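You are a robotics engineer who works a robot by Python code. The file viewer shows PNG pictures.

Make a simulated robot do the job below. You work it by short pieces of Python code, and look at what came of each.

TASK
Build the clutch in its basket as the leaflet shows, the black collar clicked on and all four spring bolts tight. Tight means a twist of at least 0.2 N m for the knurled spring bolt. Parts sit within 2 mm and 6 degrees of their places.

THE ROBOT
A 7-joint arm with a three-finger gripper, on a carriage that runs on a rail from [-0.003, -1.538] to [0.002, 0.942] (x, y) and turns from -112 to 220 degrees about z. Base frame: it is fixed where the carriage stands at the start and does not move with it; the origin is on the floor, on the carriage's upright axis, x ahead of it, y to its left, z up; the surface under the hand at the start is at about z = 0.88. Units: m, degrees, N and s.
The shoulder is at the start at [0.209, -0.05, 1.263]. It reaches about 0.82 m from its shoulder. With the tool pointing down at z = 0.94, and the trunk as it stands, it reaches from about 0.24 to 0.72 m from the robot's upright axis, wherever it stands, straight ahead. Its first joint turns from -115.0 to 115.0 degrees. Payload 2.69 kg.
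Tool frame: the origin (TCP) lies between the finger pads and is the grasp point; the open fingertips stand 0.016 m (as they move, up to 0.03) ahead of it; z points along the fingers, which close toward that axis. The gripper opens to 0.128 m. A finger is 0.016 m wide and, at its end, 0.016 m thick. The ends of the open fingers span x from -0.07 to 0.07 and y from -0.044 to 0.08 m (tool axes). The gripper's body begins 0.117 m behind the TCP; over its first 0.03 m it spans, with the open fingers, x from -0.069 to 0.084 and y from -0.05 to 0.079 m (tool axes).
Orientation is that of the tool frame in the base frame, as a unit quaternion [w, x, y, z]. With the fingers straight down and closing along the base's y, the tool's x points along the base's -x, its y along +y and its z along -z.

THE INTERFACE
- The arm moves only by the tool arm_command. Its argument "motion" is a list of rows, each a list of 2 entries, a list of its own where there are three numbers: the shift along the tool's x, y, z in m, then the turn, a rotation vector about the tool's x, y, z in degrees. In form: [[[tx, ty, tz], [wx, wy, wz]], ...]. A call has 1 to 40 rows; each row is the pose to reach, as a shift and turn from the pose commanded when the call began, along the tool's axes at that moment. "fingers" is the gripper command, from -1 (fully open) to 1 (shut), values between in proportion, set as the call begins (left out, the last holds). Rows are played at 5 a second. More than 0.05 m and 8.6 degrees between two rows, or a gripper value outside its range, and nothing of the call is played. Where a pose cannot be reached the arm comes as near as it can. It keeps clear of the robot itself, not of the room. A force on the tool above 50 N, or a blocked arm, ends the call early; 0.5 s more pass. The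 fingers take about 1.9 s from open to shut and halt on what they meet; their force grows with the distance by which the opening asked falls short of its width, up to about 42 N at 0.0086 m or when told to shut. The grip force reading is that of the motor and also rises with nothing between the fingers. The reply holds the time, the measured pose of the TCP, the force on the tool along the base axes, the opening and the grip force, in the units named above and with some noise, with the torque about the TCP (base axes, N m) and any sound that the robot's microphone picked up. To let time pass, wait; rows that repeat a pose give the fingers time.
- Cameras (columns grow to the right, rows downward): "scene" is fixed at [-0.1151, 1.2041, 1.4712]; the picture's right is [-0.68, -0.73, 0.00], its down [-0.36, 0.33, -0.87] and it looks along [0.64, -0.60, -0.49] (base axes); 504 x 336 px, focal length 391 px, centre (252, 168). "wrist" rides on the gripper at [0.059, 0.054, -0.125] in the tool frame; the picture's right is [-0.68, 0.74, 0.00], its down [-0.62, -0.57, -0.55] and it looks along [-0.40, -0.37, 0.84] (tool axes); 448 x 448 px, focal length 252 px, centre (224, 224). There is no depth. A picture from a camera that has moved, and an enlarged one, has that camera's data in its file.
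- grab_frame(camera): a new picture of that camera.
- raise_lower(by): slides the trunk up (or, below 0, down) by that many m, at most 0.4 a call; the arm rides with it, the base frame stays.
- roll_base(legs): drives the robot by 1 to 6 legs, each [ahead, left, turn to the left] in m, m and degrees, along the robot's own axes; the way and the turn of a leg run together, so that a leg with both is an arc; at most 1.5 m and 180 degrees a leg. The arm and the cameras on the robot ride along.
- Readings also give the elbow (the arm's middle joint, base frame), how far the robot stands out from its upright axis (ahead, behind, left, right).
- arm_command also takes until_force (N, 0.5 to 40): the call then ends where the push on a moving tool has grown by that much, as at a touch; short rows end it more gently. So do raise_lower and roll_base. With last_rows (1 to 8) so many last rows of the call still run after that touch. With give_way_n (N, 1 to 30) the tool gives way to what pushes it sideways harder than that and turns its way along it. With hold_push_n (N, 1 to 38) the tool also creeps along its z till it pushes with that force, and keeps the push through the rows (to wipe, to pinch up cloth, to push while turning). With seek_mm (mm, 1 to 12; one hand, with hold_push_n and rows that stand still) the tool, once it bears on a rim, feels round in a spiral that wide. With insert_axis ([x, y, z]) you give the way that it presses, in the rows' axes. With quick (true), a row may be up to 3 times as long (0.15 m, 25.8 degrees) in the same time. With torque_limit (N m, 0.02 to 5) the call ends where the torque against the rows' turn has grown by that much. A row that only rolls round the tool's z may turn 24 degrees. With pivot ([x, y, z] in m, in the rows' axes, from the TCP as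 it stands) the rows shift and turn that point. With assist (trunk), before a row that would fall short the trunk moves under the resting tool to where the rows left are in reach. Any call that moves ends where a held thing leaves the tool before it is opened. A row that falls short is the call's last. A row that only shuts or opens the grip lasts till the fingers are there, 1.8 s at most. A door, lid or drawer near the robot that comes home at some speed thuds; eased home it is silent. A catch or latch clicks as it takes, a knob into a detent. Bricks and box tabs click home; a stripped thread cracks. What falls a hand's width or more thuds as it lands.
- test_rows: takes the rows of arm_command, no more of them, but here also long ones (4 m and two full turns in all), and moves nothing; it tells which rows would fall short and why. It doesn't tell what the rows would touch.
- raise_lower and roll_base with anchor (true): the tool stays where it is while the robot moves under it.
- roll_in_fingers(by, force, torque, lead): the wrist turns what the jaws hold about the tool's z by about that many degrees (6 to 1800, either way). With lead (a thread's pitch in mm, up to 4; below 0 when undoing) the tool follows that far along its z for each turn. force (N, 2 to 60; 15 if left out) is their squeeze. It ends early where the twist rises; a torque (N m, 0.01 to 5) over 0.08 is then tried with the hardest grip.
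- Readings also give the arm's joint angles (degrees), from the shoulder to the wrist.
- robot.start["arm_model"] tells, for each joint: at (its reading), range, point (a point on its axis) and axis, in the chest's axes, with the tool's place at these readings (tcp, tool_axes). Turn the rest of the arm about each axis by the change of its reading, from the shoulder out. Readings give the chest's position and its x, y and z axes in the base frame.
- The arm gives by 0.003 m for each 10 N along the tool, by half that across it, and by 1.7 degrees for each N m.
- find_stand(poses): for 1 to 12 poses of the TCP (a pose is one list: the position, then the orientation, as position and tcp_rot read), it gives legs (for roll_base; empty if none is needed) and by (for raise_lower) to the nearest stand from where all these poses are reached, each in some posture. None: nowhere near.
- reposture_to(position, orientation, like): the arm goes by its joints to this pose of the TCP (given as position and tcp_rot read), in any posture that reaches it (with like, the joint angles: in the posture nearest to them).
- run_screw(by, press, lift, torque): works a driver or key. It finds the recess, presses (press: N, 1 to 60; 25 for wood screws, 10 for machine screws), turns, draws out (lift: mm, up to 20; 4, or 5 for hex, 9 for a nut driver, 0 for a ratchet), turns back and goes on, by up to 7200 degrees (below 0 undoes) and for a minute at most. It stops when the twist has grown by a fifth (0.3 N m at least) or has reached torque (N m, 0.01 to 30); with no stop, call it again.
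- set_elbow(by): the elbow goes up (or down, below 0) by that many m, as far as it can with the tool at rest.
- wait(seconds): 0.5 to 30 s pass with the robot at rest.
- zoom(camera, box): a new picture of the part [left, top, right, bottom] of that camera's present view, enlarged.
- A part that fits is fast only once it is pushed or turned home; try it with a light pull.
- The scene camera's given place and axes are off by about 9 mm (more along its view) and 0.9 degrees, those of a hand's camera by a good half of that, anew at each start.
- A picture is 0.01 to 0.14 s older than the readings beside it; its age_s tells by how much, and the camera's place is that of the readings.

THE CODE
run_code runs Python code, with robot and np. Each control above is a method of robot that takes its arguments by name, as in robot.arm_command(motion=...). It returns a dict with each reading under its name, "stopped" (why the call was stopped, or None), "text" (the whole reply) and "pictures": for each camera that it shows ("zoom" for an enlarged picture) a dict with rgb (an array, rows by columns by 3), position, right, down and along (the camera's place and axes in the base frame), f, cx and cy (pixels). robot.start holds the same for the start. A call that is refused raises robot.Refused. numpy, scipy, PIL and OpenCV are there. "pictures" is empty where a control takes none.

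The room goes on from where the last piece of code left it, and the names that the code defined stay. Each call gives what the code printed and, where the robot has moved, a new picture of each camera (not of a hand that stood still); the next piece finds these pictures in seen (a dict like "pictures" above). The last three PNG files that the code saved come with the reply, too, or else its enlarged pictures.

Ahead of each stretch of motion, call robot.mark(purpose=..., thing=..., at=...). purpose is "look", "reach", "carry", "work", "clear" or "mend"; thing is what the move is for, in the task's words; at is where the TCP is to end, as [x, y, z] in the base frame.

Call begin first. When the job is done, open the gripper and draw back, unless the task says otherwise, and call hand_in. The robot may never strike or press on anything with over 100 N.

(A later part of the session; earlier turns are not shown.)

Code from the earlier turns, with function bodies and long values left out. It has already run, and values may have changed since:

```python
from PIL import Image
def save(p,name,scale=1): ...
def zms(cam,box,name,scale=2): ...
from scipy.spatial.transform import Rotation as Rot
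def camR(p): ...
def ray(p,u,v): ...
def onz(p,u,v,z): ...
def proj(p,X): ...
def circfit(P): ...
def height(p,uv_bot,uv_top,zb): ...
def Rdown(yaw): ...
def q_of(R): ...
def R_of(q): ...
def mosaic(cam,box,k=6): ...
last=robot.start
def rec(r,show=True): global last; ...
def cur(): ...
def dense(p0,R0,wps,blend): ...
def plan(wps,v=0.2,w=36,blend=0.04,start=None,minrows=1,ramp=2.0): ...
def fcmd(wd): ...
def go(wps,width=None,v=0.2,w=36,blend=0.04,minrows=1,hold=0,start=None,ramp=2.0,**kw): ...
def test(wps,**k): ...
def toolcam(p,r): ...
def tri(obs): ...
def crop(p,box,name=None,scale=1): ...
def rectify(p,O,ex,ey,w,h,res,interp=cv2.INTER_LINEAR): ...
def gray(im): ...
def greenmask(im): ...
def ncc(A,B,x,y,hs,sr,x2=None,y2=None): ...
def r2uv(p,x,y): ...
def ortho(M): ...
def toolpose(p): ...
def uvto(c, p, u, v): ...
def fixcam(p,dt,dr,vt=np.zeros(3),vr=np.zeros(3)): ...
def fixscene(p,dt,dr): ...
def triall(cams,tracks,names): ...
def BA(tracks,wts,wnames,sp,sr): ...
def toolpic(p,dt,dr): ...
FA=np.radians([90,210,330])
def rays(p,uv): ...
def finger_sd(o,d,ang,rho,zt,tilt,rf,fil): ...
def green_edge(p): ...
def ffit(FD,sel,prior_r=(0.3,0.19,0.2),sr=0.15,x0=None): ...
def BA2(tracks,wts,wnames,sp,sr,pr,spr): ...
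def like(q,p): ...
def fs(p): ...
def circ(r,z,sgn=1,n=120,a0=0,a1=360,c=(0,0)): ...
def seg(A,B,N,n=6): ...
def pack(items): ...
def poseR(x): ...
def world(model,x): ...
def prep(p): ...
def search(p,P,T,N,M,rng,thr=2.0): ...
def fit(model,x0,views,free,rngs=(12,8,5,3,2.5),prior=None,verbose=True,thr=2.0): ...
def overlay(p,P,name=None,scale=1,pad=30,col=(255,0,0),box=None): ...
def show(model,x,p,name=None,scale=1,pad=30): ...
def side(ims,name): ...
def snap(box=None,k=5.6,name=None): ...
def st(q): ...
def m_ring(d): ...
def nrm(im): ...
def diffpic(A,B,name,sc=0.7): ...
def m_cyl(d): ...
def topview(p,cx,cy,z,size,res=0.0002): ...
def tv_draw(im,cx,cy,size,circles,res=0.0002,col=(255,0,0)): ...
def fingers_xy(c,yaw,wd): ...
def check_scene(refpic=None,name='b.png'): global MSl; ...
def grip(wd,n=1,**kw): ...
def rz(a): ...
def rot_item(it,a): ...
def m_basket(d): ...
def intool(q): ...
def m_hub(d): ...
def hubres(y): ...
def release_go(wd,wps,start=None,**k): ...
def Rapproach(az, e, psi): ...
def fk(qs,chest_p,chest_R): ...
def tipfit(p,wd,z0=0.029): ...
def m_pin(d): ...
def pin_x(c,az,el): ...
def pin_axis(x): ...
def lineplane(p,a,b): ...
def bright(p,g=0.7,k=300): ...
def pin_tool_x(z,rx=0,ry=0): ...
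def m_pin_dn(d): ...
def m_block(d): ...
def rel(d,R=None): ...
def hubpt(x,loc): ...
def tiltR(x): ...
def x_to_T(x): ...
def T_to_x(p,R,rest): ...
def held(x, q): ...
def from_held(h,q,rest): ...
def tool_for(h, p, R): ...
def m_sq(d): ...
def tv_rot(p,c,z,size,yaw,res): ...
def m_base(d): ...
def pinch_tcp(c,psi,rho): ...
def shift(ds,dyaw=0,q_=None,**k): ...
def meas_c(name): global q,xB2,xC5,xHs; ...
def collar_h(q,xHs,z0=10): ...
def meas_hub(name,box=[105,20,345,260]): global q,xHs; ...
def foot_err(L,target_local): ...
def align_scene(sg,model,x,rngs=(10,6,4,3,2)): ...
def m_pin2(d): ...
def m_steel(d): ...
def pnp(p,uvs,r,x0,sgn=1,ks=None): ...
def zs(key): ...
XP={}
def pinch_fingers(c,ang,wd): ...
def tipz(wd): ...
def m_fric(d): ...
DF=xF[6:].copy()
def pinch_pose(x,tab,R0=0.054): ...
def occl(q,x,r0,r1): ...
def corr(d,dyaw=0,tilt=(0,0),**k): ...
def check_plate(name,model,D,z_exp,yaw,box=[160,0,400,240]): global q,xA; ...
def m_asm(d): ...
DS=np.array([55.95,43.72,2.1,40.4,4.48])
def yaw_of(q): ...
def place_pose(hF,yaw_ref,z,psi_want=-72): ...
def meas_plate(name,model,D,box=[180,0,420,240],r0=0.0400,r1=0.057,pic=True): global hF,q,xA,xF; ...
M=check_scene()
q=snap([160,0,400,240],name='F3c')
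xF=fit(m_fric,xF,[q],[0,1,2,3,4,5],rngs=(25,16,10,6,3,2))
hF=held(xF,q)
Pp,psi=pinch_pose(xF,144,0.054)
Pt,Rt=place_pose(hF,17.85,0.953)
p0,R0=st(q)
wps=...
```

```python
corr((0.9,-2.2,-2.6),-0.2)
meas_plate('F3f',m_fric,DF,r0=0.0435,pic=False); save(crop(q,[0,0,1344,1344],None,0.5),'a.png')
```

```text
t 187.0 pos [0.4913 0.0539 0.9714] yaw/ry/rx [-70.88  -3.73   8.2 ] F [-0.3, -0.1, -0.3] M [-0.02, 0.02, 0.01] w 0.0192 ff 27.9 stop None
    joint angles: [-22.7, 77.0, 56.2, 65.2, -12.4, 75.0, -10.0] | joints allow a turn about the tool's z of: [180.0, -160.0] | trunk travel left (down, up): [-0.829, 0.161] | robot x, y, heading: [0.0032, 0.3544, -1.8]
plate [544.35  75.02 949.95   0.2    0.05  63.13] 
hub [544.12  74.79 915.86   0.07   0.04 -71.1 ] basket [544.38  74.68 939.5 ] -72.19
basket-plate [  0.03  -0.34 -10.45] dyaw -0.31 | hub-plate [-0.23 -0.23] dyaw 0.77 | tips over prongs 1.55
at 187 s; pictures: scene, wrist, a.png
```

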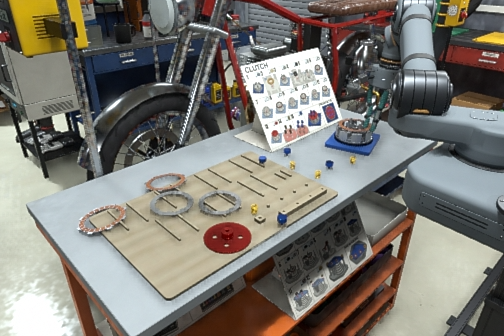

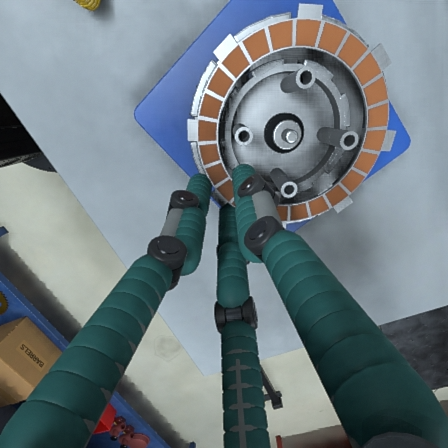

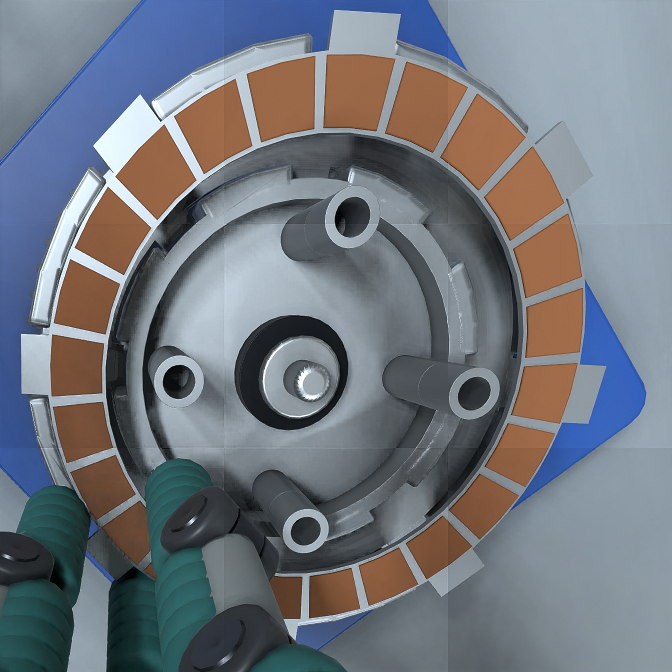

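```python
p0,R0=st(q)
robot.mark(purpose='clear',thing='friction plate 2',at=(p0+[0,0,0.04]).tolist())
release_go(0.027,[(p0+[-0.001,-0.001,0.02],R0),(p0+[-0.001,-0.001,0.042],Rot.from_rotvec(0.5*(Rdown(-72)*R0.inv()).as_rotvec())*R0)],start=(p0,R0),v=0.1,hold=0)
xs=check_plate('F3g',m_fric,DF,8.8,17.85)
```

```text
t 188.7 pos [0.4884 0.0537 1.0144] yaw/ry/rx [-71.6   -2.13   4.12] F [0.1, -0.1, -0.5] M [0.0, 0.0, -0.02] w 0.0267 ff 0.0 stop None
    joint angles: [-24.4, 76.9, 50.1, 66.7, -17.2, 77.1, -6.1] | joints allow a turn about the tool's z of: [180.0, -170.0] | trunk travel left (down, up): [-0.829, 0.161] | robot x, y, heading: [0.0032, 0.3544, -1.8]
fit [542.96  74.47 924.32   0.14   0.06  18.34  56.64  44.19   2.21  62.11   5.95  55.97  44.86   6.45] 
 +- [0.01 0.01 0.05 0.07 0.08 0.01 0.   0.   0.   0.   0.   0.   0.   0.  ] n [420] inl 388 med 0.23
hub [543.62  75.04 916.52   0.06  -0.03 -71.06] plate-hub [-0.66 -0.58  7.79] tilt [0.08 0.09] yaw 18.34
at 189 s; pictures: scene, wrist, b.png, a.png
```

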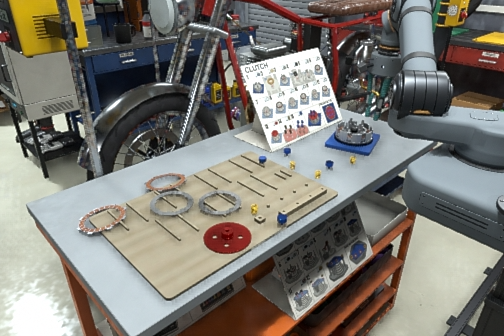

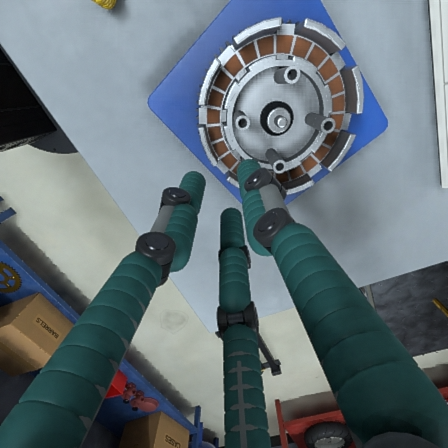

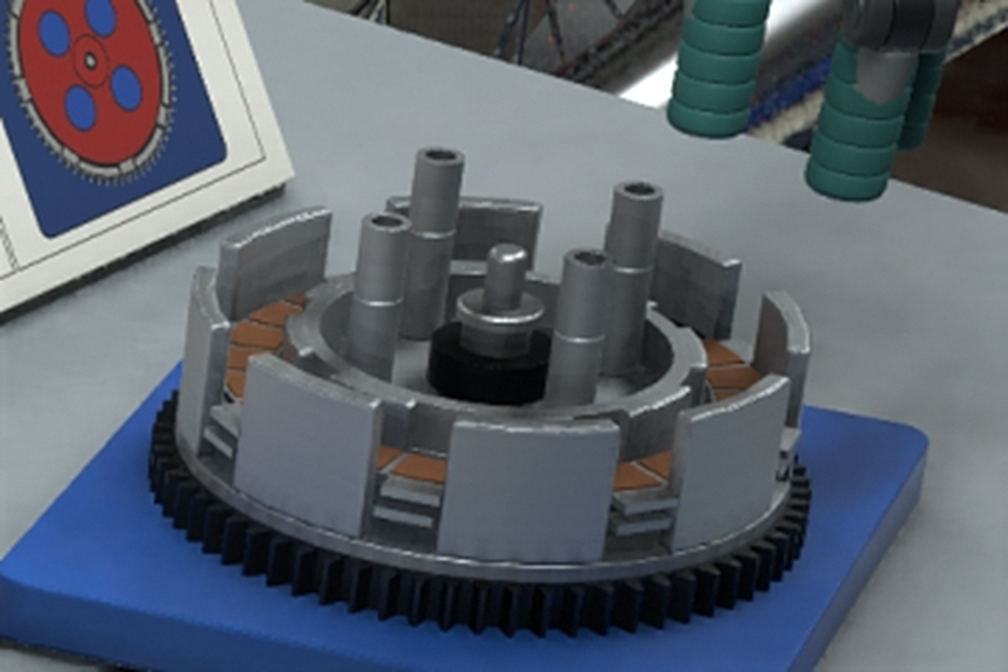

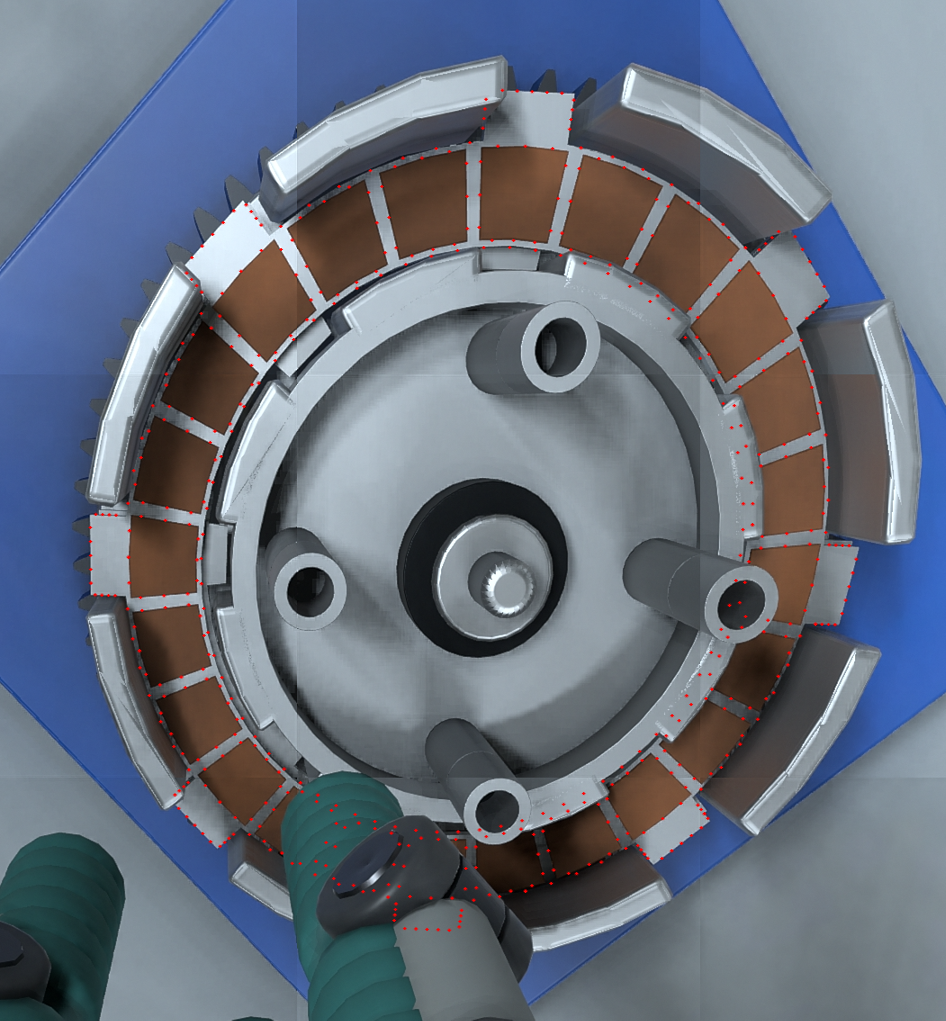

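```python
xS1=np.r_[XP['S1'][:6],DS]; xS2=np.r_[XP['S2'][:6],DS]; x2=np.r_[XP['F2'][:6],DF]; x1=np.r_[XP['F1'][:6],DF]
poses=[]
ims=[]
for nm,x_,tab,R0_,wd in (('S1',xS1,91,0.0525,0.033),('F2',x2,223,0.054,0.029),('S2',xS2,0,0.0525,0.033),('F1',x1,172,0.054,0.029)):
    Pp,psi=pinch_pose(x_,tab,R0_); print(nm,Pp,psi)
    poses.append([*(Pp+[0,0,0.024]),*q_of(Rdown(psi))])
    im=topview(M,Pp[0],Pp[1],0.896,0.14,res=0.0003); im=im['rgb'] if isinstance(im,dict) else im
    ims.append(tv_draw(im,Pp[0],Pp[1],0.14,fingers_xy(Pp,psi,wd),res=0.0003))
Image.fromarray(np.hstack(ims)).save('a.png')
pb=[0.493,0.056,0.97,*q_of(Rdown(-72))]; pb2=[0.528,0.124,0.97,*q_of(Rdown(-162))]
fl=lambda L:[[float(v) for v in p] for p in L]
print(robot.find_stand(poses=fl(poses[:3]+[pb]))['text'])
print(robot.find_stand(poses=fl(poses[:4]+[pb]))['text'])
print(robot.find_stand(poses=fl(poses[:4]+[pb2]))['text'])
```

```text
S1 [0.6384 0.8226 0.8989] 180.99965675405446
F2 [0.7155 0.6791 0.8975] 313.33038800160705
S2 [0.6081 0.6758 0.899 ] 89.8677451672957
F1 [0.6554 0.9368 0.8977] 262.64223371317655
legs: None
by: None
legs: None
by: None
legs: None
by: None
at 189 s; pictures: scene, wrist, a.png
```

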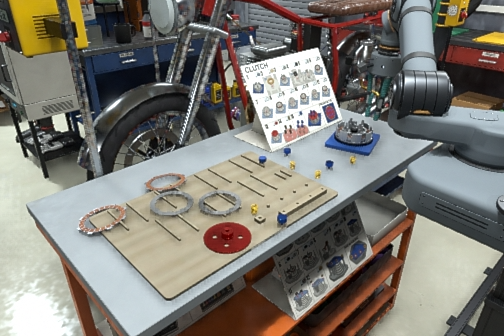

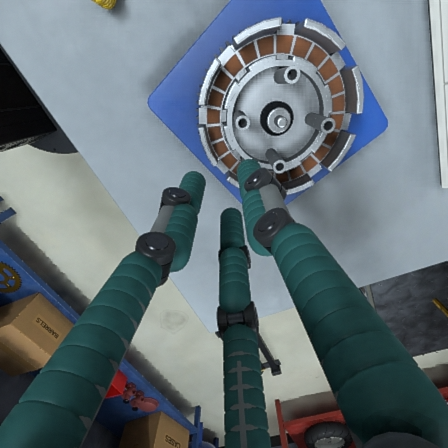

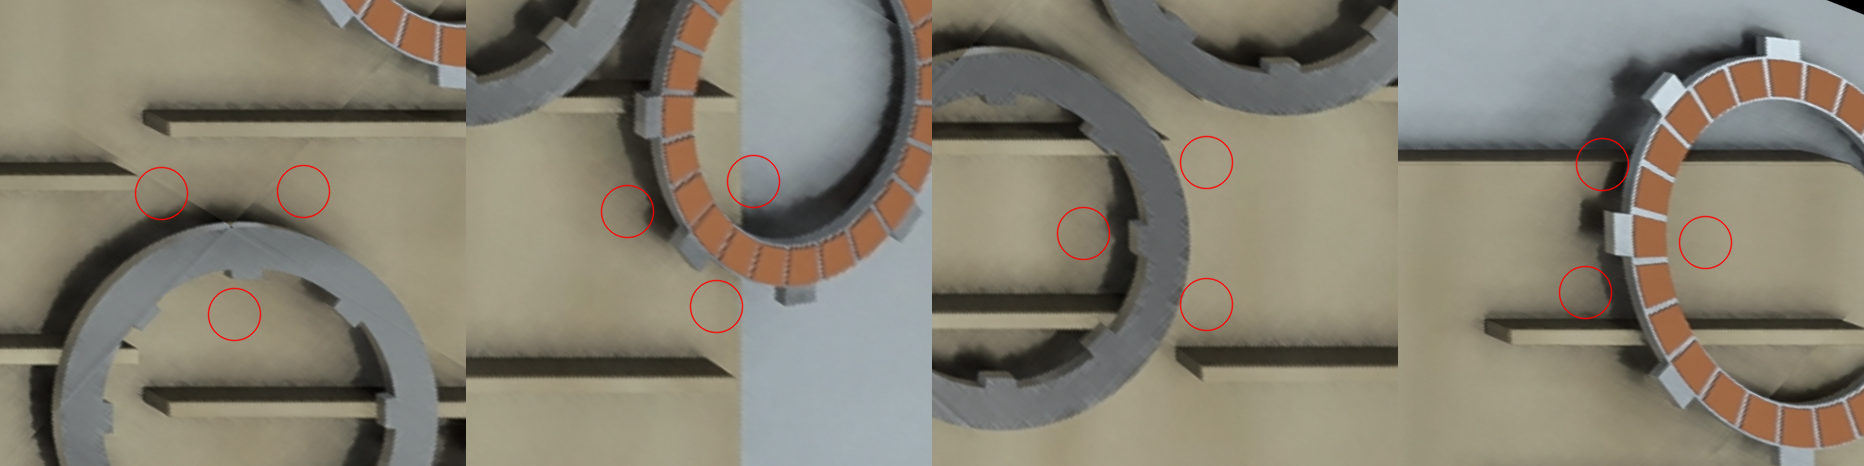

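```python
print(q_of(Rdown(-72)),last['tcp_rot'])
for dy in (0.17,0.20,0.23):
    o=np.array([0,-dy,0]); print('dy',dy)
    for nm,x_,tab,R0_,ps in (('S1',xS1,91,0.0525,-179),('F2',x2,223,0.054,-46.7),('S2',xS2,0,0.0525,90)):
        Pp,psi=pinch_pose(x_,tab,R0_)
        mid=np.array([0.55,0.3,1.02])
        print('  ',nm,test([(mid,Rdown((ps-72)/2)),(Pp+o+[0,0,0.06],Rdown(ps)),(Pp+o+[0,0,0.022],Rdown(ps))],v=0.3)[:150].replace('\n',' '))
    print('   basket',test([(np.array([0.493,0.056,1.02])+o,Rdown(-72)),(np.array([0.493,0.056,0.968])+o,Rdown(-72))])[:150].replace('\n',' '))
```

```text
[0.0, 0.5877852522924731, 0.8090169943749475, 0.0] [-0.006, 0.585, 0.81, 0.04]
dy 0.17
   S1 every row is in reach
   F2 every row is in reach
   S2 every row is in reach
   basket every row is in reach
dy 0.2
   S1 every row is in reach
   F2 every row is in reach
   S2 every row is in reach
   basket every row is in reach
dy 0.23
   S1 every row is in reach
   F2 every row is in reach
   S2 every row is in reach
   basket every row is in reach
at 189 s; pictures: scene, wrist
```

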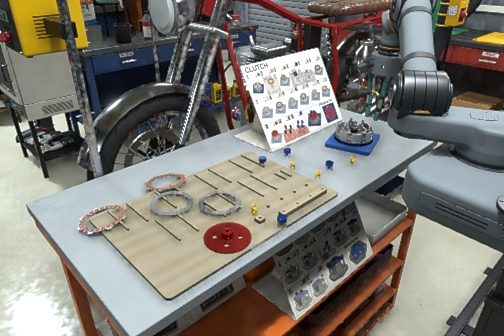

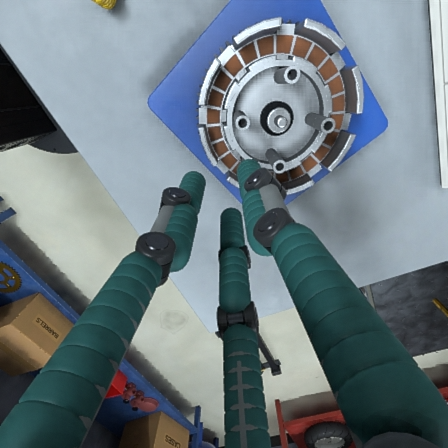

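```python
Pp,psi=pinch_pose(xS1,91,0.0525); Rp=Rdown(psi-360)
robot.mark(purpose='reach',thing='steel plate 2',at=(Pp+[0,0,0.024]).tolist())
rec(robot.roll_base(legs=[[-0.006,0.2,0]]))
wps=[(np.array([0.59,0.70,1.0]),Rdown(-160)),(Pp+[0,0,0.052],Rp)]
t=test(wps); print(t)
if 'every row' in t:
    go(wps,width=0.033,v=0.24,hold=1,blend=0.08,ramp=3)
    q=snap([160,0,400,240],name='S1a')
    xF=fit(m_steel,xS1,[q],[0,1,2,3,4,5],rngs=(25,16,10,6,3,2)); show(m_steel,xF,q,'a.png',scale=0.8,pad=100)
    print(q['pt'],yaw_of(q),last['elbow'])
```

```text
t 190.9 pos [0.4914 0.2515 1.0143] yaw/ry/rx [-71.45  -1.83   3.91] F [-0.4, -0.8, 0.3] M [0.04, -0.01, 0.03] w 0.0267 ff 0.0 stop None
    joint angles: [-24.2, 76.4, 50.2, 66.5, -17.7, 77.4, -5.7] | trunk travel left (down, up): [-0.826, 0.164] | robot x, y, heading: [0.0019, 0.5488, -1.2]
every row is in reach
t 195.2 pos [0.6401 0.8226 0.9485] yaw/ry/rx [-179.08    0.12    0.11] F [-0.3, 0.2, -0.2] M [0.01, 0.0, 0.02] w 0.033 ff 0.1 stop None
    joint angles: [-56.9, 39.2, 68.8, 41.6, -23.6, 82.6, 171.7] | joints allow a turn about the tool's z of: [0.0, -360.0] | trunk travel left (down, up): [-0.826, 0.164] | robot x, y, heading: [0.0019, 0.549, -1.2]
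fit [641.69 770.15 899.45   0.09  -0.06   0.85  55.95  43.72   2.1   40.4    4.48] 
 +- [0.01 0.02 0.05 0.09 0.08 0.04 0.   0.   0.   0.   0.  ] n [225] inl 210 med 0.2
[0.6402 0.8225 0.9492] -179.10852592609544 [0.4178, 0.7552, 1.277]
at 195 s; pictures: scene, wrist, a.png
```

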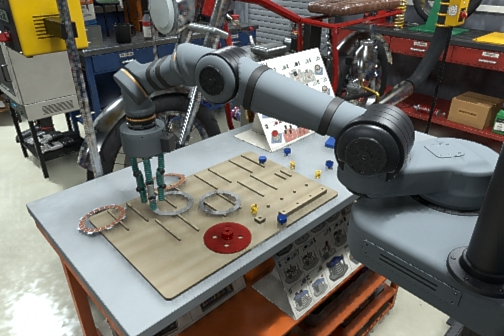

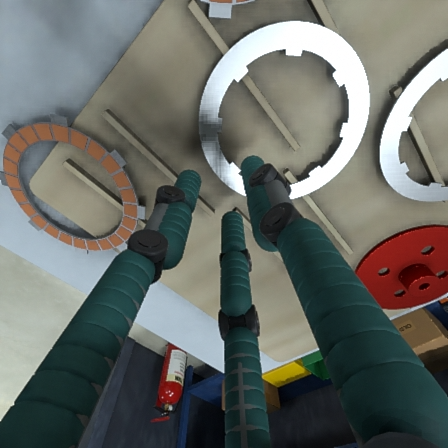

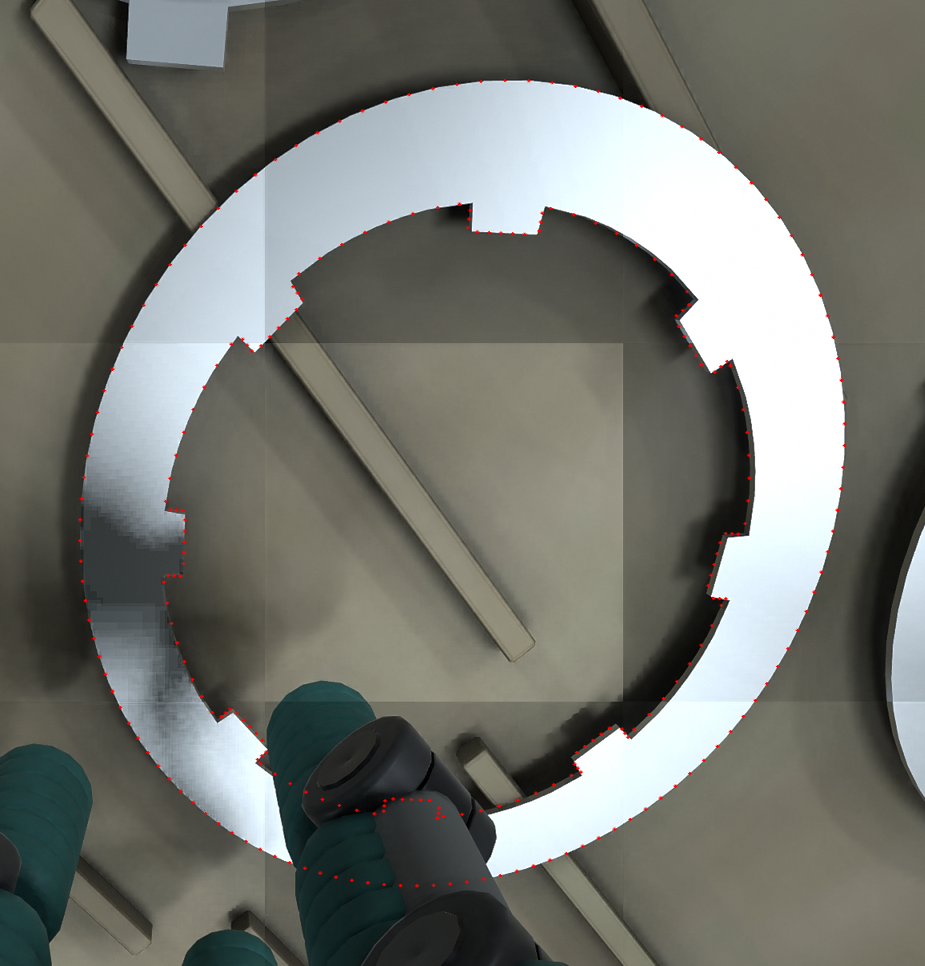

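```python
Pp,psi=pinch_pose(xF,91,0.0525); Rp=Rdown(psi-360); print(Pp,psi)
tgt=Pp+[0.0005,0,0.0232]
p0,R0=st(q)
wps=[(tgt+[0,0,0.015],Rp),(tgt,Rp)]
print(test(wps,start=(p0,R0)))
go(wps,start=(p0,R0),v=0.05,blend=0.01,hold=1,until_force=4)
q=snap([160,0,400,240],name='S1b')
xF=fit(m_steel,xF,[q],[0,1,2,3,4,5],rngs=(25,16,10,6,3,2))
Pp,psi=pinch_pose(xF,91,0.0525)
print('pinch point - TCP',(Pp-q['pt'])*1e3,psi-360,yaw_of(q),q['pt'])
show(m_steel,xF,q,'a.png',scale=0.6,pad=100)
```

```text
[0.6409 0.8226 0.8995] 180.85481832530076
every row is in reach
t 196.9 pos [0.6401 0.8227 0.924 ] yaw/ry/rx [-179.08    0.12    0.23] F [-0.4, 0.0, 0.0] M [0.03, -0.01, -0.01] w 0.033 ff 0.1 stop None
    joint angles: [-57.2, 39.6, 71.9, 41.0, -22.4, 79.5, 172.7] | joints allow a turn about the tool's z of: [0.0, -360.0] | trunk travel left (down, up): [-0.826, 0.164] | robot x, y, heading: [0.0019, 0.549, -1.2]
fit [641.04 769.43 899.73   0.09  -0.03   0.9   55.95  43.72   2.1   40.4    4.48] 
 +- [0.01 0.02 0.04 0.07 0.06 0.04 0.   0.   0.   0.   0.  ] n [234] inl 209 med 0.27
pinch point - TCP [ -0.0493  -0.3251 -24.6623] -179.09512563163582 -179.02328314311737 [0.6403 0.8222 0.9245]
at 197 s; pictures: scene, wrist, a.png
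```

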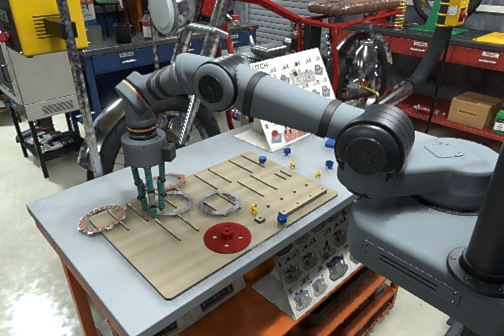

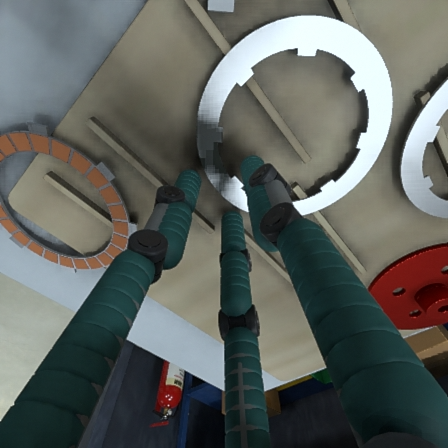

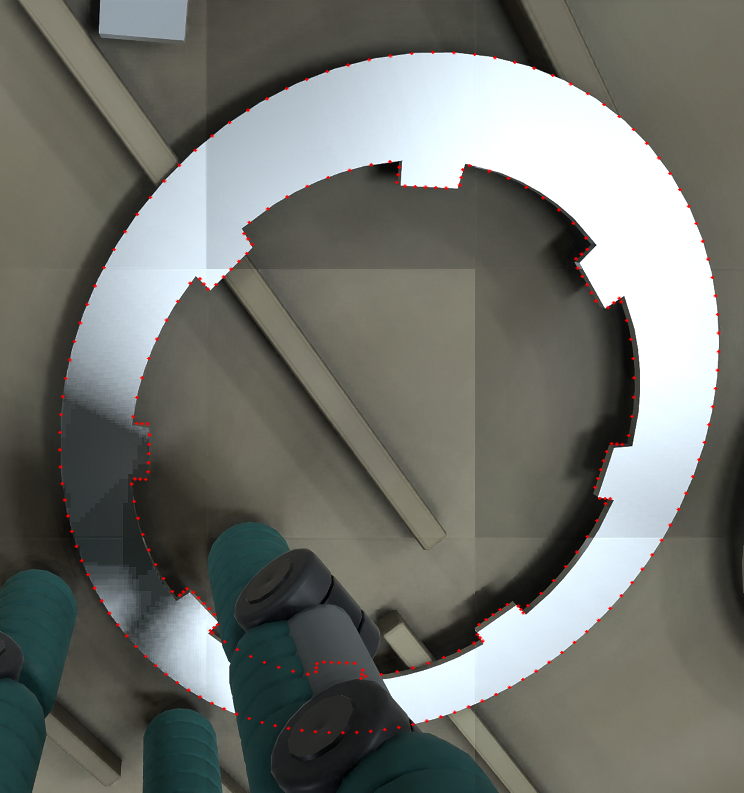

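```python
grip(0.015)
q=snap([160,0,400,240],name='S1c')
xF=fit(m_steel,xF,[q],[0,1,2,3,4,5],rngs=(25,16,10,6,3,2)); hF=held(xF,q)
Pp,psi=pinch_pose(xF,91,0.0525)
print('pinch point - TCP',(Pp-q['pt'])*1e3,psi-360,yaw_of(q),q['pt'])
for pw in (-162,-72):
    Pt,Rt=place_pose(hF,18.9,0.953,pw); print(Pt,(Rt*Rdown(0).inv()).as_euler('zyx',degrees=True))
    p0,R0=st(q)
    wps=[(p0+[0,-0.003,0.03],R0),(p0+[-0.015,-0.04,0.075],R0),(np.array([0.54,0.42,1.02]),Rdown((-179+pw)/2)),(Pt+[0,0.0,0.045],Rt),(Pt+[0,0,0.004],Rt)]
    print(test(wps,start=(p0,R0)))
show(m_steel,xF,q,'a.png',scale=0.6,pad=100)
```

```text
t 198.2 pos [0.6401 0.8224 0.9237] yaw/ry/rx [-179.2     0.12    0.11] F [0.3, -0.3, -0.2] M [0.0, 0.03, -0.02] w 0.0226 ff 31.8 stop None
    mean force: [-0.31, -0.16, -0.01] | joint angles: [-57.4, 39.7, 71.9, 41.0, -22.5, 79.4, 172.9] | joints allow a turn about the tool's z of: [0.0, -360.0] | trunk travel left (down, up): [-0.826, 0.164] | robot x, y, heading: [0.0019, 0.549, -1.2]
fit [641.56 770.07 899.74  -0.02  -0.03   1.3   55.95  43.72   2.1   40.4    4.48] 
 +- [0.01 0.02 0.04 0.07 0.06 0.04 0.   0.   0.   0.   0.  ] n [226] inl 203 med 0.29
pinch point - TCP [  0.1334   0.6086 -24.5006] -178.70130042852065 -179.13565620379677 [0.6402 0.8219 0.9242]
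[0.5274 0.1233 0.9775] [-161.5343    0.2217    0.0086]
every row is in reach
[0.4953 0.0574 0.9775] [-71.5342   0.0086  -0.2217]
every row is in reach
at 198 s; pictures: scene, wrist, a.png
```

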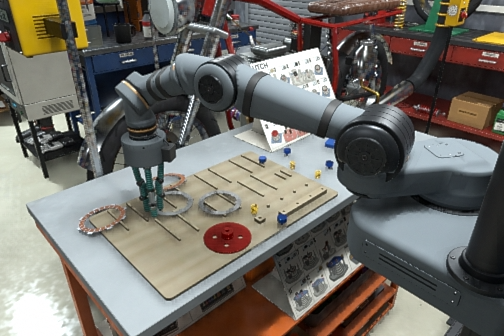

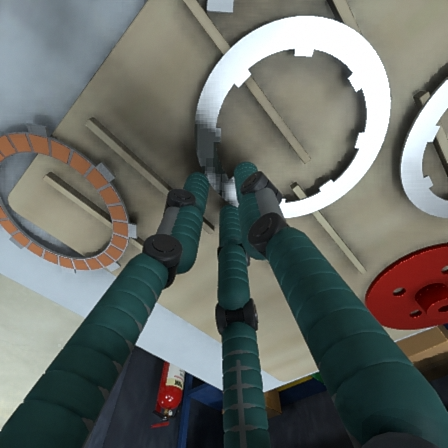

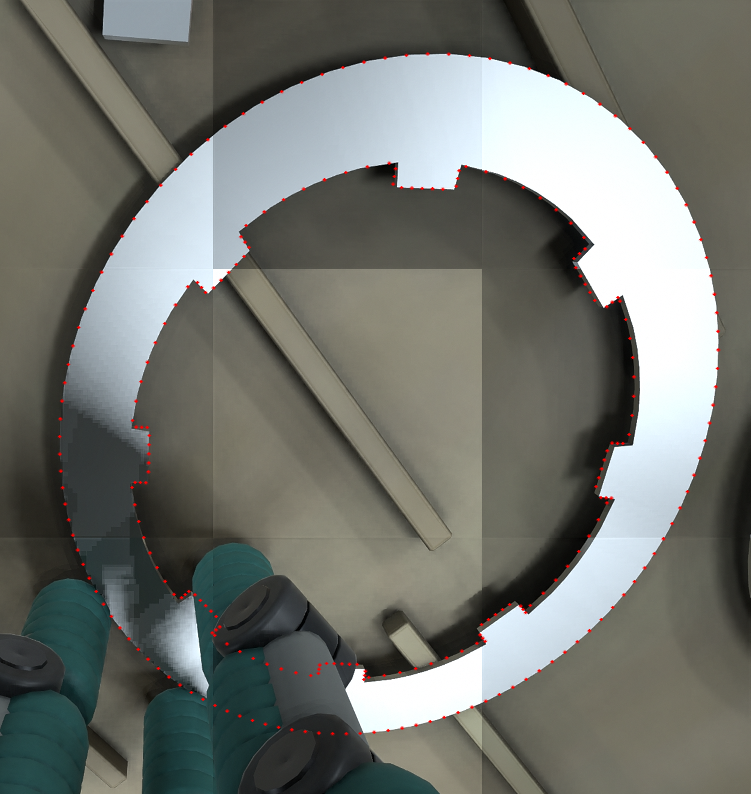

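```python
Pt,Rt=place_pose(hF,18.9,0.953,-162); Pt=Pt+[0.001,0.001,0]
robot.mark(purpose='carry',thing='steel plate 2',at=(Pt+[0,0,-0.007]).tolist())
wps=[(p0+[0,-0.003,0.03],R0),(p0+[-0.015,-0.04,0.075],R0),(np.array([0.55,0.42,1.02]),Rdown(-170)),(Pt+[0,0.0,0.045],Rt),(Pt+[0,0,0.006],Rt)]
go(wps,start=(p0,R0),v=0.22,blend=0.04,hold=1,ramp=4)
print('commanded',Pt+[0,0,0.006])
meas_plate('S1d',m_steel,DS)
```

```text
t 203.0 pos [0.529  0.1265 0.9844] yaw/ry/rx [-161.47    0.09   -0.13] F [0.7, 0.8, -2.1] M [0.06, 0.02, 0.0] w 0.0226 ff 31.3 stop None
    joint angles: [4.7, 46.2, 66.4, 39.1, -26.3, 88.7, 83.2] | joints allow a turn about the tool's z of: [100.0, -270.0] | trunk travel left (down, up): [-0.826, 0.164] | robot x, y, heading: [0.0019, 0.549, -1.2]
commanded [0.5284 0.1243 0.9835]
plate [546.68  77.09 959.91  -0.1    0.01  19.09] 
hub [544.17  74.19 916.58   0.05  -0.08 -71.11] basket [544.39  74.09 940.21] -72.19
basket-plate [ -2.3  -3.  -19.7] dyaw -1.28 | hub-plate [-2.51 -2.9 ] dyaw -0.2 | tips over prongs 15.53
at 203 s; pictures: scene, wrist, a.png
```

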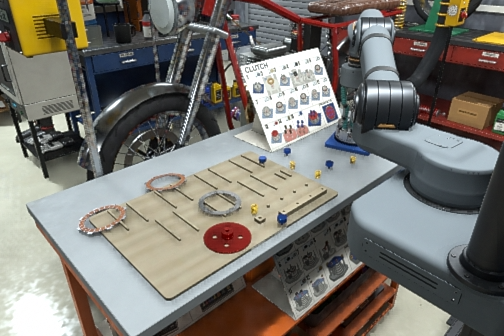

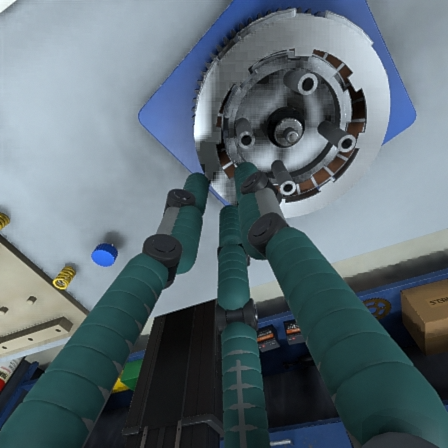

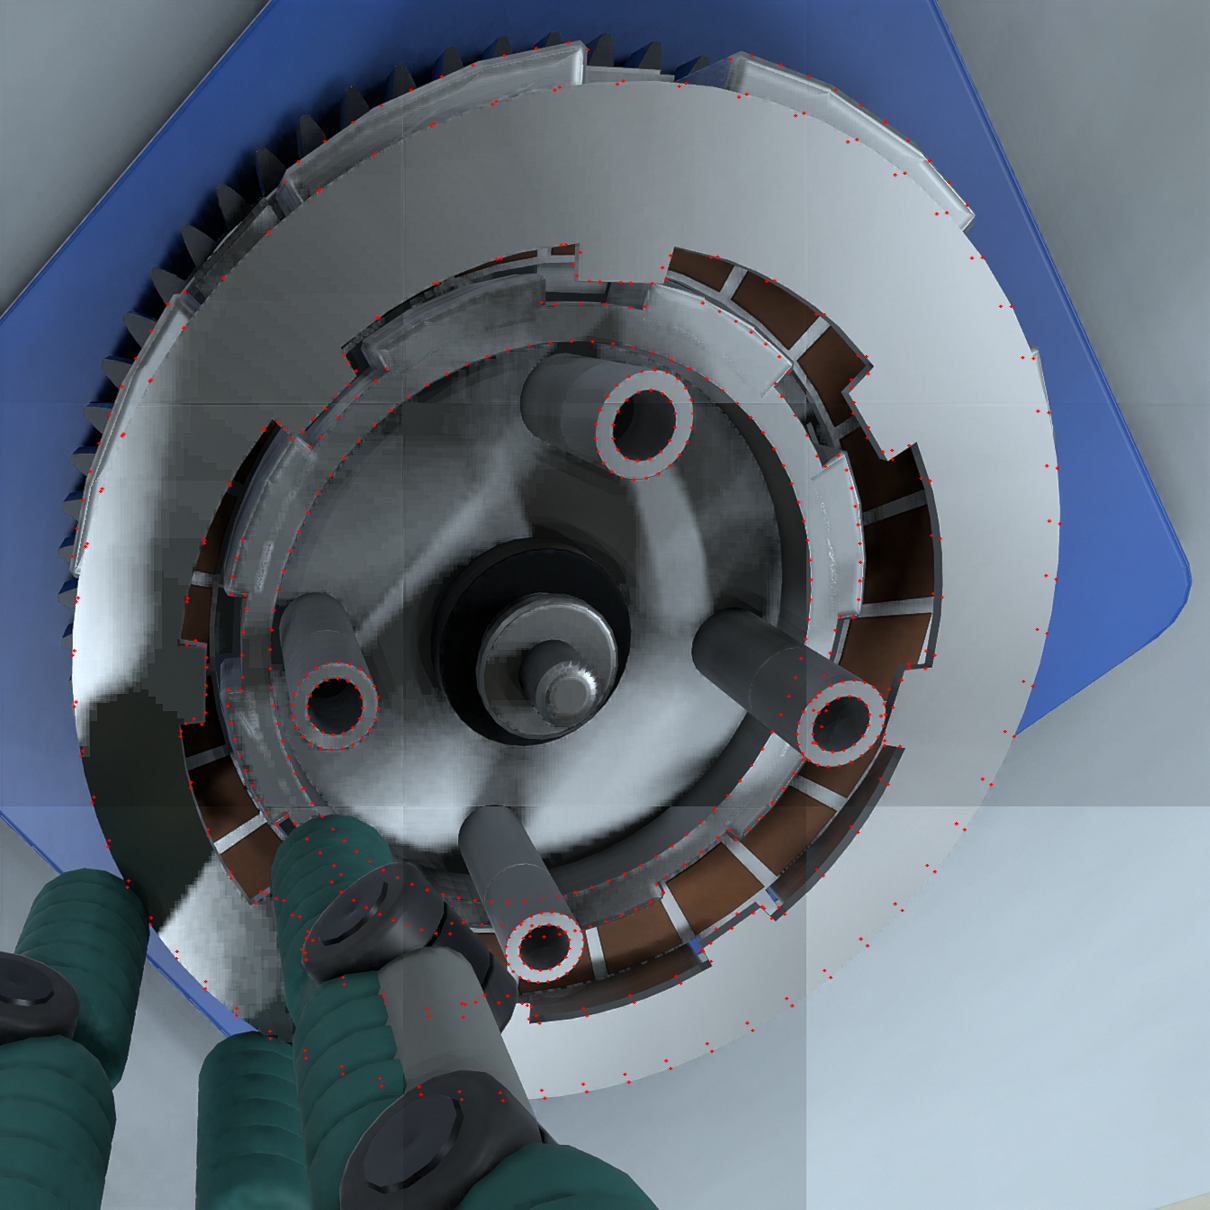

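```python
corr((-2.1,-1.3,-12.8),-0.15,v=0.04)
meas_plate('S1e',m_steel,DS,pic=False); save(crop(q,[0,0,1344,1344],None,0.5),'a.png')
```

```text
t 204.2 pos [0.5274 0.1248 0.9721] yaw/ry/rx [-161.47    0.09   -0.13] F [0.3, 0.2, -1.1] M [0.0, 0.0, 0.03] w 0.0226 ff 31.2 stop None
    joint angles: [3.6, 47.8, 67.5, 39.5, -25.5, 86.6, 83.5] | joints allow a turn about the tool's z of: [100.0, -270.0] | trunk travel left (down, up): [-0.826, 0.164] | robot x, y, heading: [0.0019, 0.549, -1.2]
plate [544.2   76.34 947.29  -0.09   0.01  18.99] 
hub [544.6   74.56 915.86   0.07  -0.03 -71.18] basket [544.84  74.45 939.49] -72.26
basket-plate [ 0.64 -1.89 -7.8 ] dyaw -1.25 | hub-plate [ 0.4  -1.78] dyaw -0.17 | tips over prongs 3.6
at 204 s; pictures: scene, wrist, a.png
```

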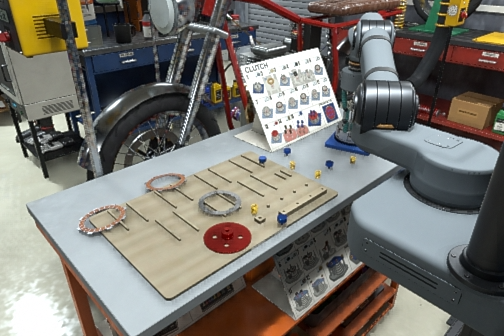

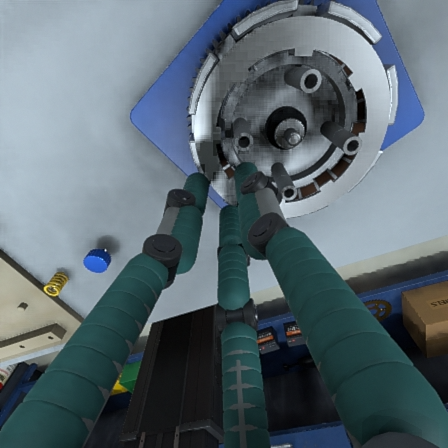

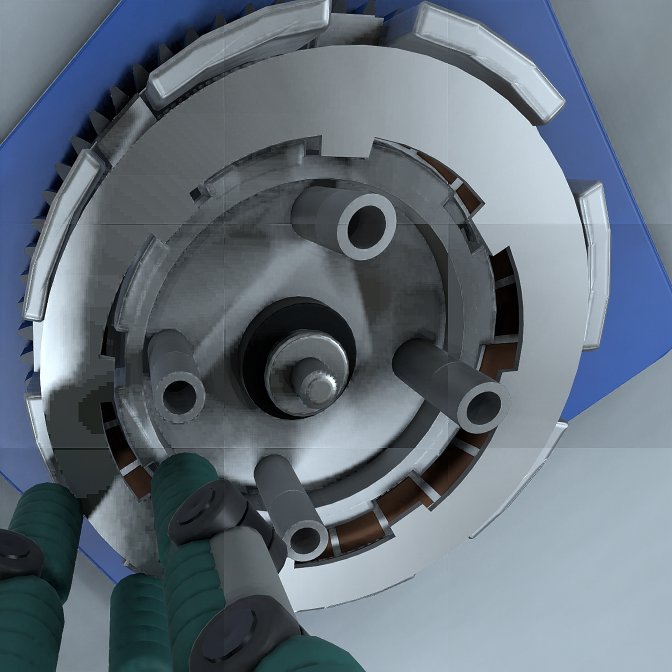

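```python
corr((0.35,-1.6,-2.4),-0.1)
meas_plate('S1f',m_steel,DS,pic=False); save(crop(q,[0,0,1344,1344],None,0.5),'a.png')
```

```text
t 205.0 pos [0.5266 0.1239 0.9694] yaw/ry/rx [-161.47    0.09   -0.13] F [0.0, 0.2, 1.3] M [0.06, -0.02, 0.0] w 0.0226 ff 31.7 stop None
    joint angles: [4.4, 47.1, 68.1, 39.1, -25.4, 86.5, 83.4] | joints allow a turn about the tool's z of: [100.0, -270.0] | trunk travel left (down, up): [-0.826, 0.164] | robot x, y, heading: [0.0019, 0.549, -1.2]
plate [544.19  73.8  945.37  -0.04  -0.1   19.  ] 
hub [545.06  74.36 916.9    0.06  -0.06 -71.17] basket [545.28  74.25 940.53] -72.25
basket-plate [ 1.09  0.46 -4.84] dyaw -1.25 | hub-plate [0.87 0.56] dyaw -0.16 | tips over prongs 0.62
at 205 s; pictures: scene, wrist, a.png
```

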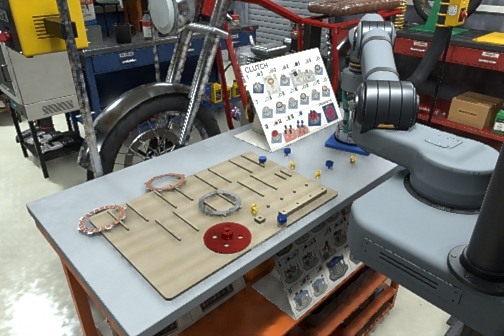

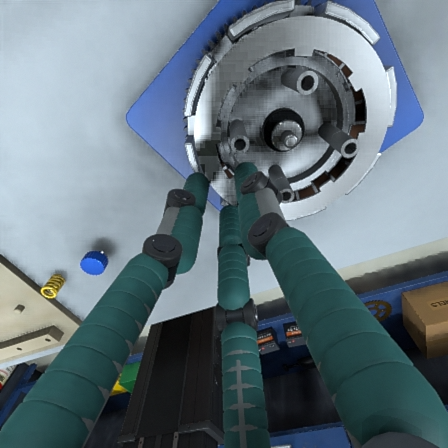

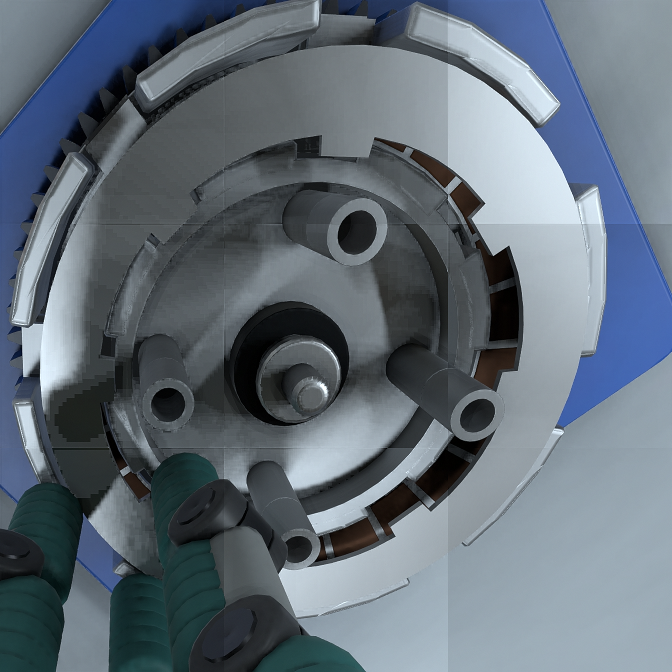

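```python
corr((0.7,0.35,0.2),0)
meas_plate('S1g',m_steel,DS,pic=False); save(crop(q,[0,0,1344,1344],None,0.5),'a.png')
```

```text
t 205.8 pos [0.5294 0.124  0.9703] yaw/ry/rx [-161.47    0.09   -0.13] F [-0.5, -0.1, -0.8] M [0.0, 0.01, 0.0] w 0.0226 ff 31.4 stop None
    joint angles: [4.5, 46.7, 68.1, 38.9, -25.5, 86.7, 83.7] | joints allow a turn about the tool's z of: [100.0, -270.0] | trunk travel left (down, up): [-0.826, 0.164] | robot x, y, heading: [0.0019, 0.549, -1.2]
plate [546.28  74.83 945.62  -0.03  -0.05  18.98] 
hub [544.87  74.6  916.59   0.08  -0.03 -71.23] basket [545.11  74.48 940.22] -72.32
basket-plate [-1.17 -0.34 -5.4 ] dyaw -1.3 | hub-plate [-1.41 -0.23] dyaw -0.21 | tips over prongs 1.15
at 206 s; pictures: scene, wrist, a.png
```

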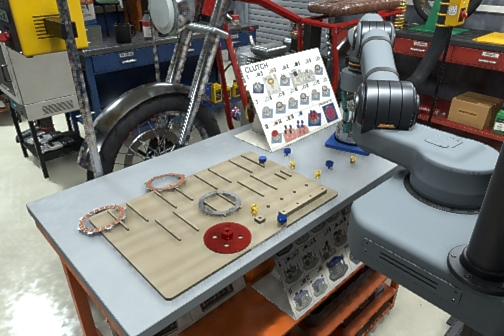

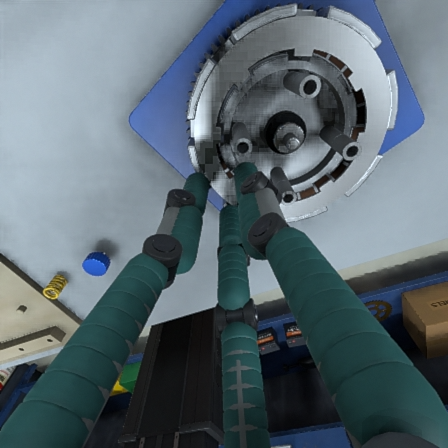

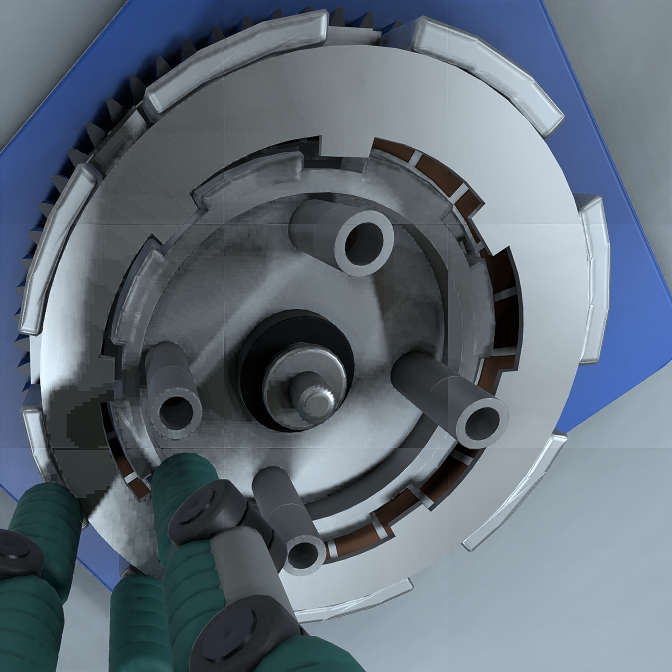

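```python
meas_plate('S1h',m_steel,DS,pic=False); print(q['pt'], toolpose(q['raw'])[0]); save(crop(q,[0,0,1344,1344],None,0.4),'a.png')
```

```text
plate [546.28  74.83 945.61  -0.04  -0.04  18.98] 
hub [544.87  74.61 916.59   0.09  -0.03 -71.24] basket [545.11  74.49 940.23] -72.32
basket-plate [-1.17 -0.34 -5.39] dyaw -1.3 | hub-plate [-1.41 -0.22] dyaw -0.21 | tips over prongs 1.15
[0.5292 0.1239 0.97  ] [0.5291 0.1238 0.9697]
at 206 s; pictures: a.png
```

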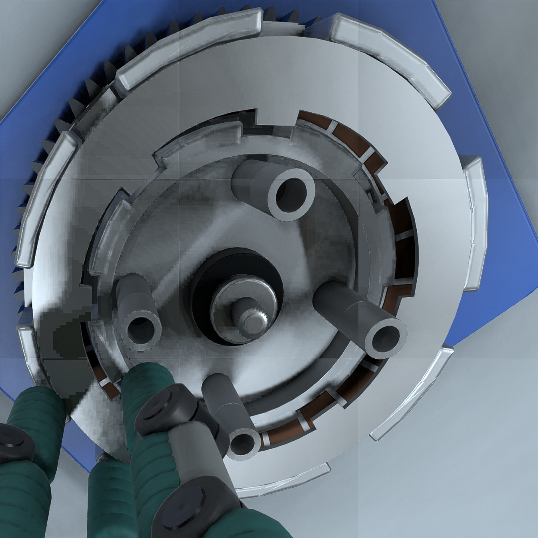

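```python
corr((-0.55,-0.1,-0.1),0)
meas_plate('S1i',m_steel,DS,pic=False); save(crop(q,[0,0,1344,1344],None,0.4),'a.png')
```

```text
t 206.5 pos [0.5293 0.124  0.9702] yaw/ry/rx [-161.47    0.09   -0.13] F [0.2, 0.3, -0.7] M [0.02, 0.05, 0.03] w 0.0226 ff 31.5 stop None
    joint angles: [4.5, 46.7, 68.1, 38.9, -25.5, 86.7, 83.7] | joints allow a turn about the tool's z of: [100.0, -270.0] | trunk travel left (down, up): [-0.826, 0.164] | robot x, y, heading: [0.0019, 0.549, -1.2]
plate [546.22  74.84 945.53  -0.03   0.    18.93] 
hub [544.83  74.6  916.61   0.1   -0.03 -71.23] basket [545.06  74.48 940.25] -72.31
basket-plate [-1.16 -0.37 -5.28] dyaw -1.25 | hub-plate [-1.4  -0.24] dyaw -0.16 | tips over prongs 1.04
at 207 s; pictures: scene, wrist, a.png
```

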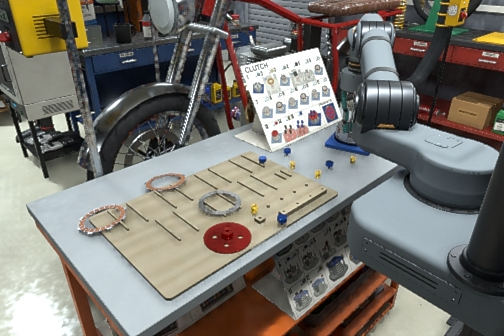

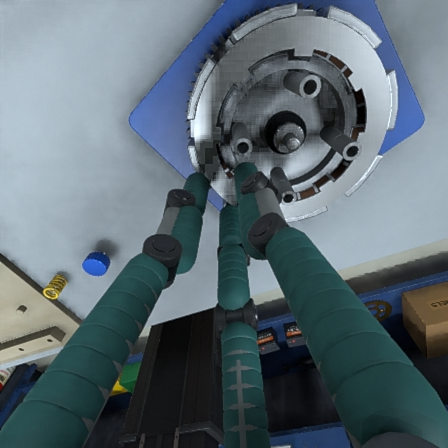

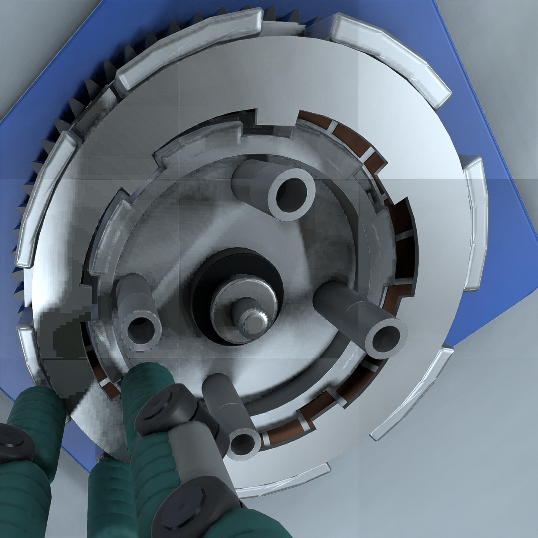

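```python
corr((-0.8,-0.1,0.0),0)
meas_plate('S1j',m_steel,DS,pic=False); save(crop(q,[0,0,1344,1344],None,0.4),'a.png')
```

```text
t 207.4 pos [0.5277 0.123  0.9688] yaw/ry/rx [-161.47    0.09   -0.13] F [-0.8, -0.2, -0.6] M [0.04, 0.01, -0.05] w 0.0226 ff 31.2 stop None
    joint angles: [4.6, 46.8, 68.2, 38.9, -25.5, 86.6, 83.5] | joints allow a turn about the tool's z of: [100.0, -270.0] | trunk travel left (down, up): [-0.826, 0.164] | robot x, y, heading: [0.0019, 0.549, -1.2]
plate [544.88  74.15 944.8    0.09  -0.06  19.03] 
hub [544.67  75.18 916.3    0.17  -0.04 -71.15] basket [544.9   75.03 939.94] -72.23
basket-plate [ 0.03  0.88 -4.86] dyaw -1.26 | hub-plate [-0.2   1.03] dyaw -0.17 | tips over prongs 0.76
at 207 s; pictures: scene, wrist, a.png
```

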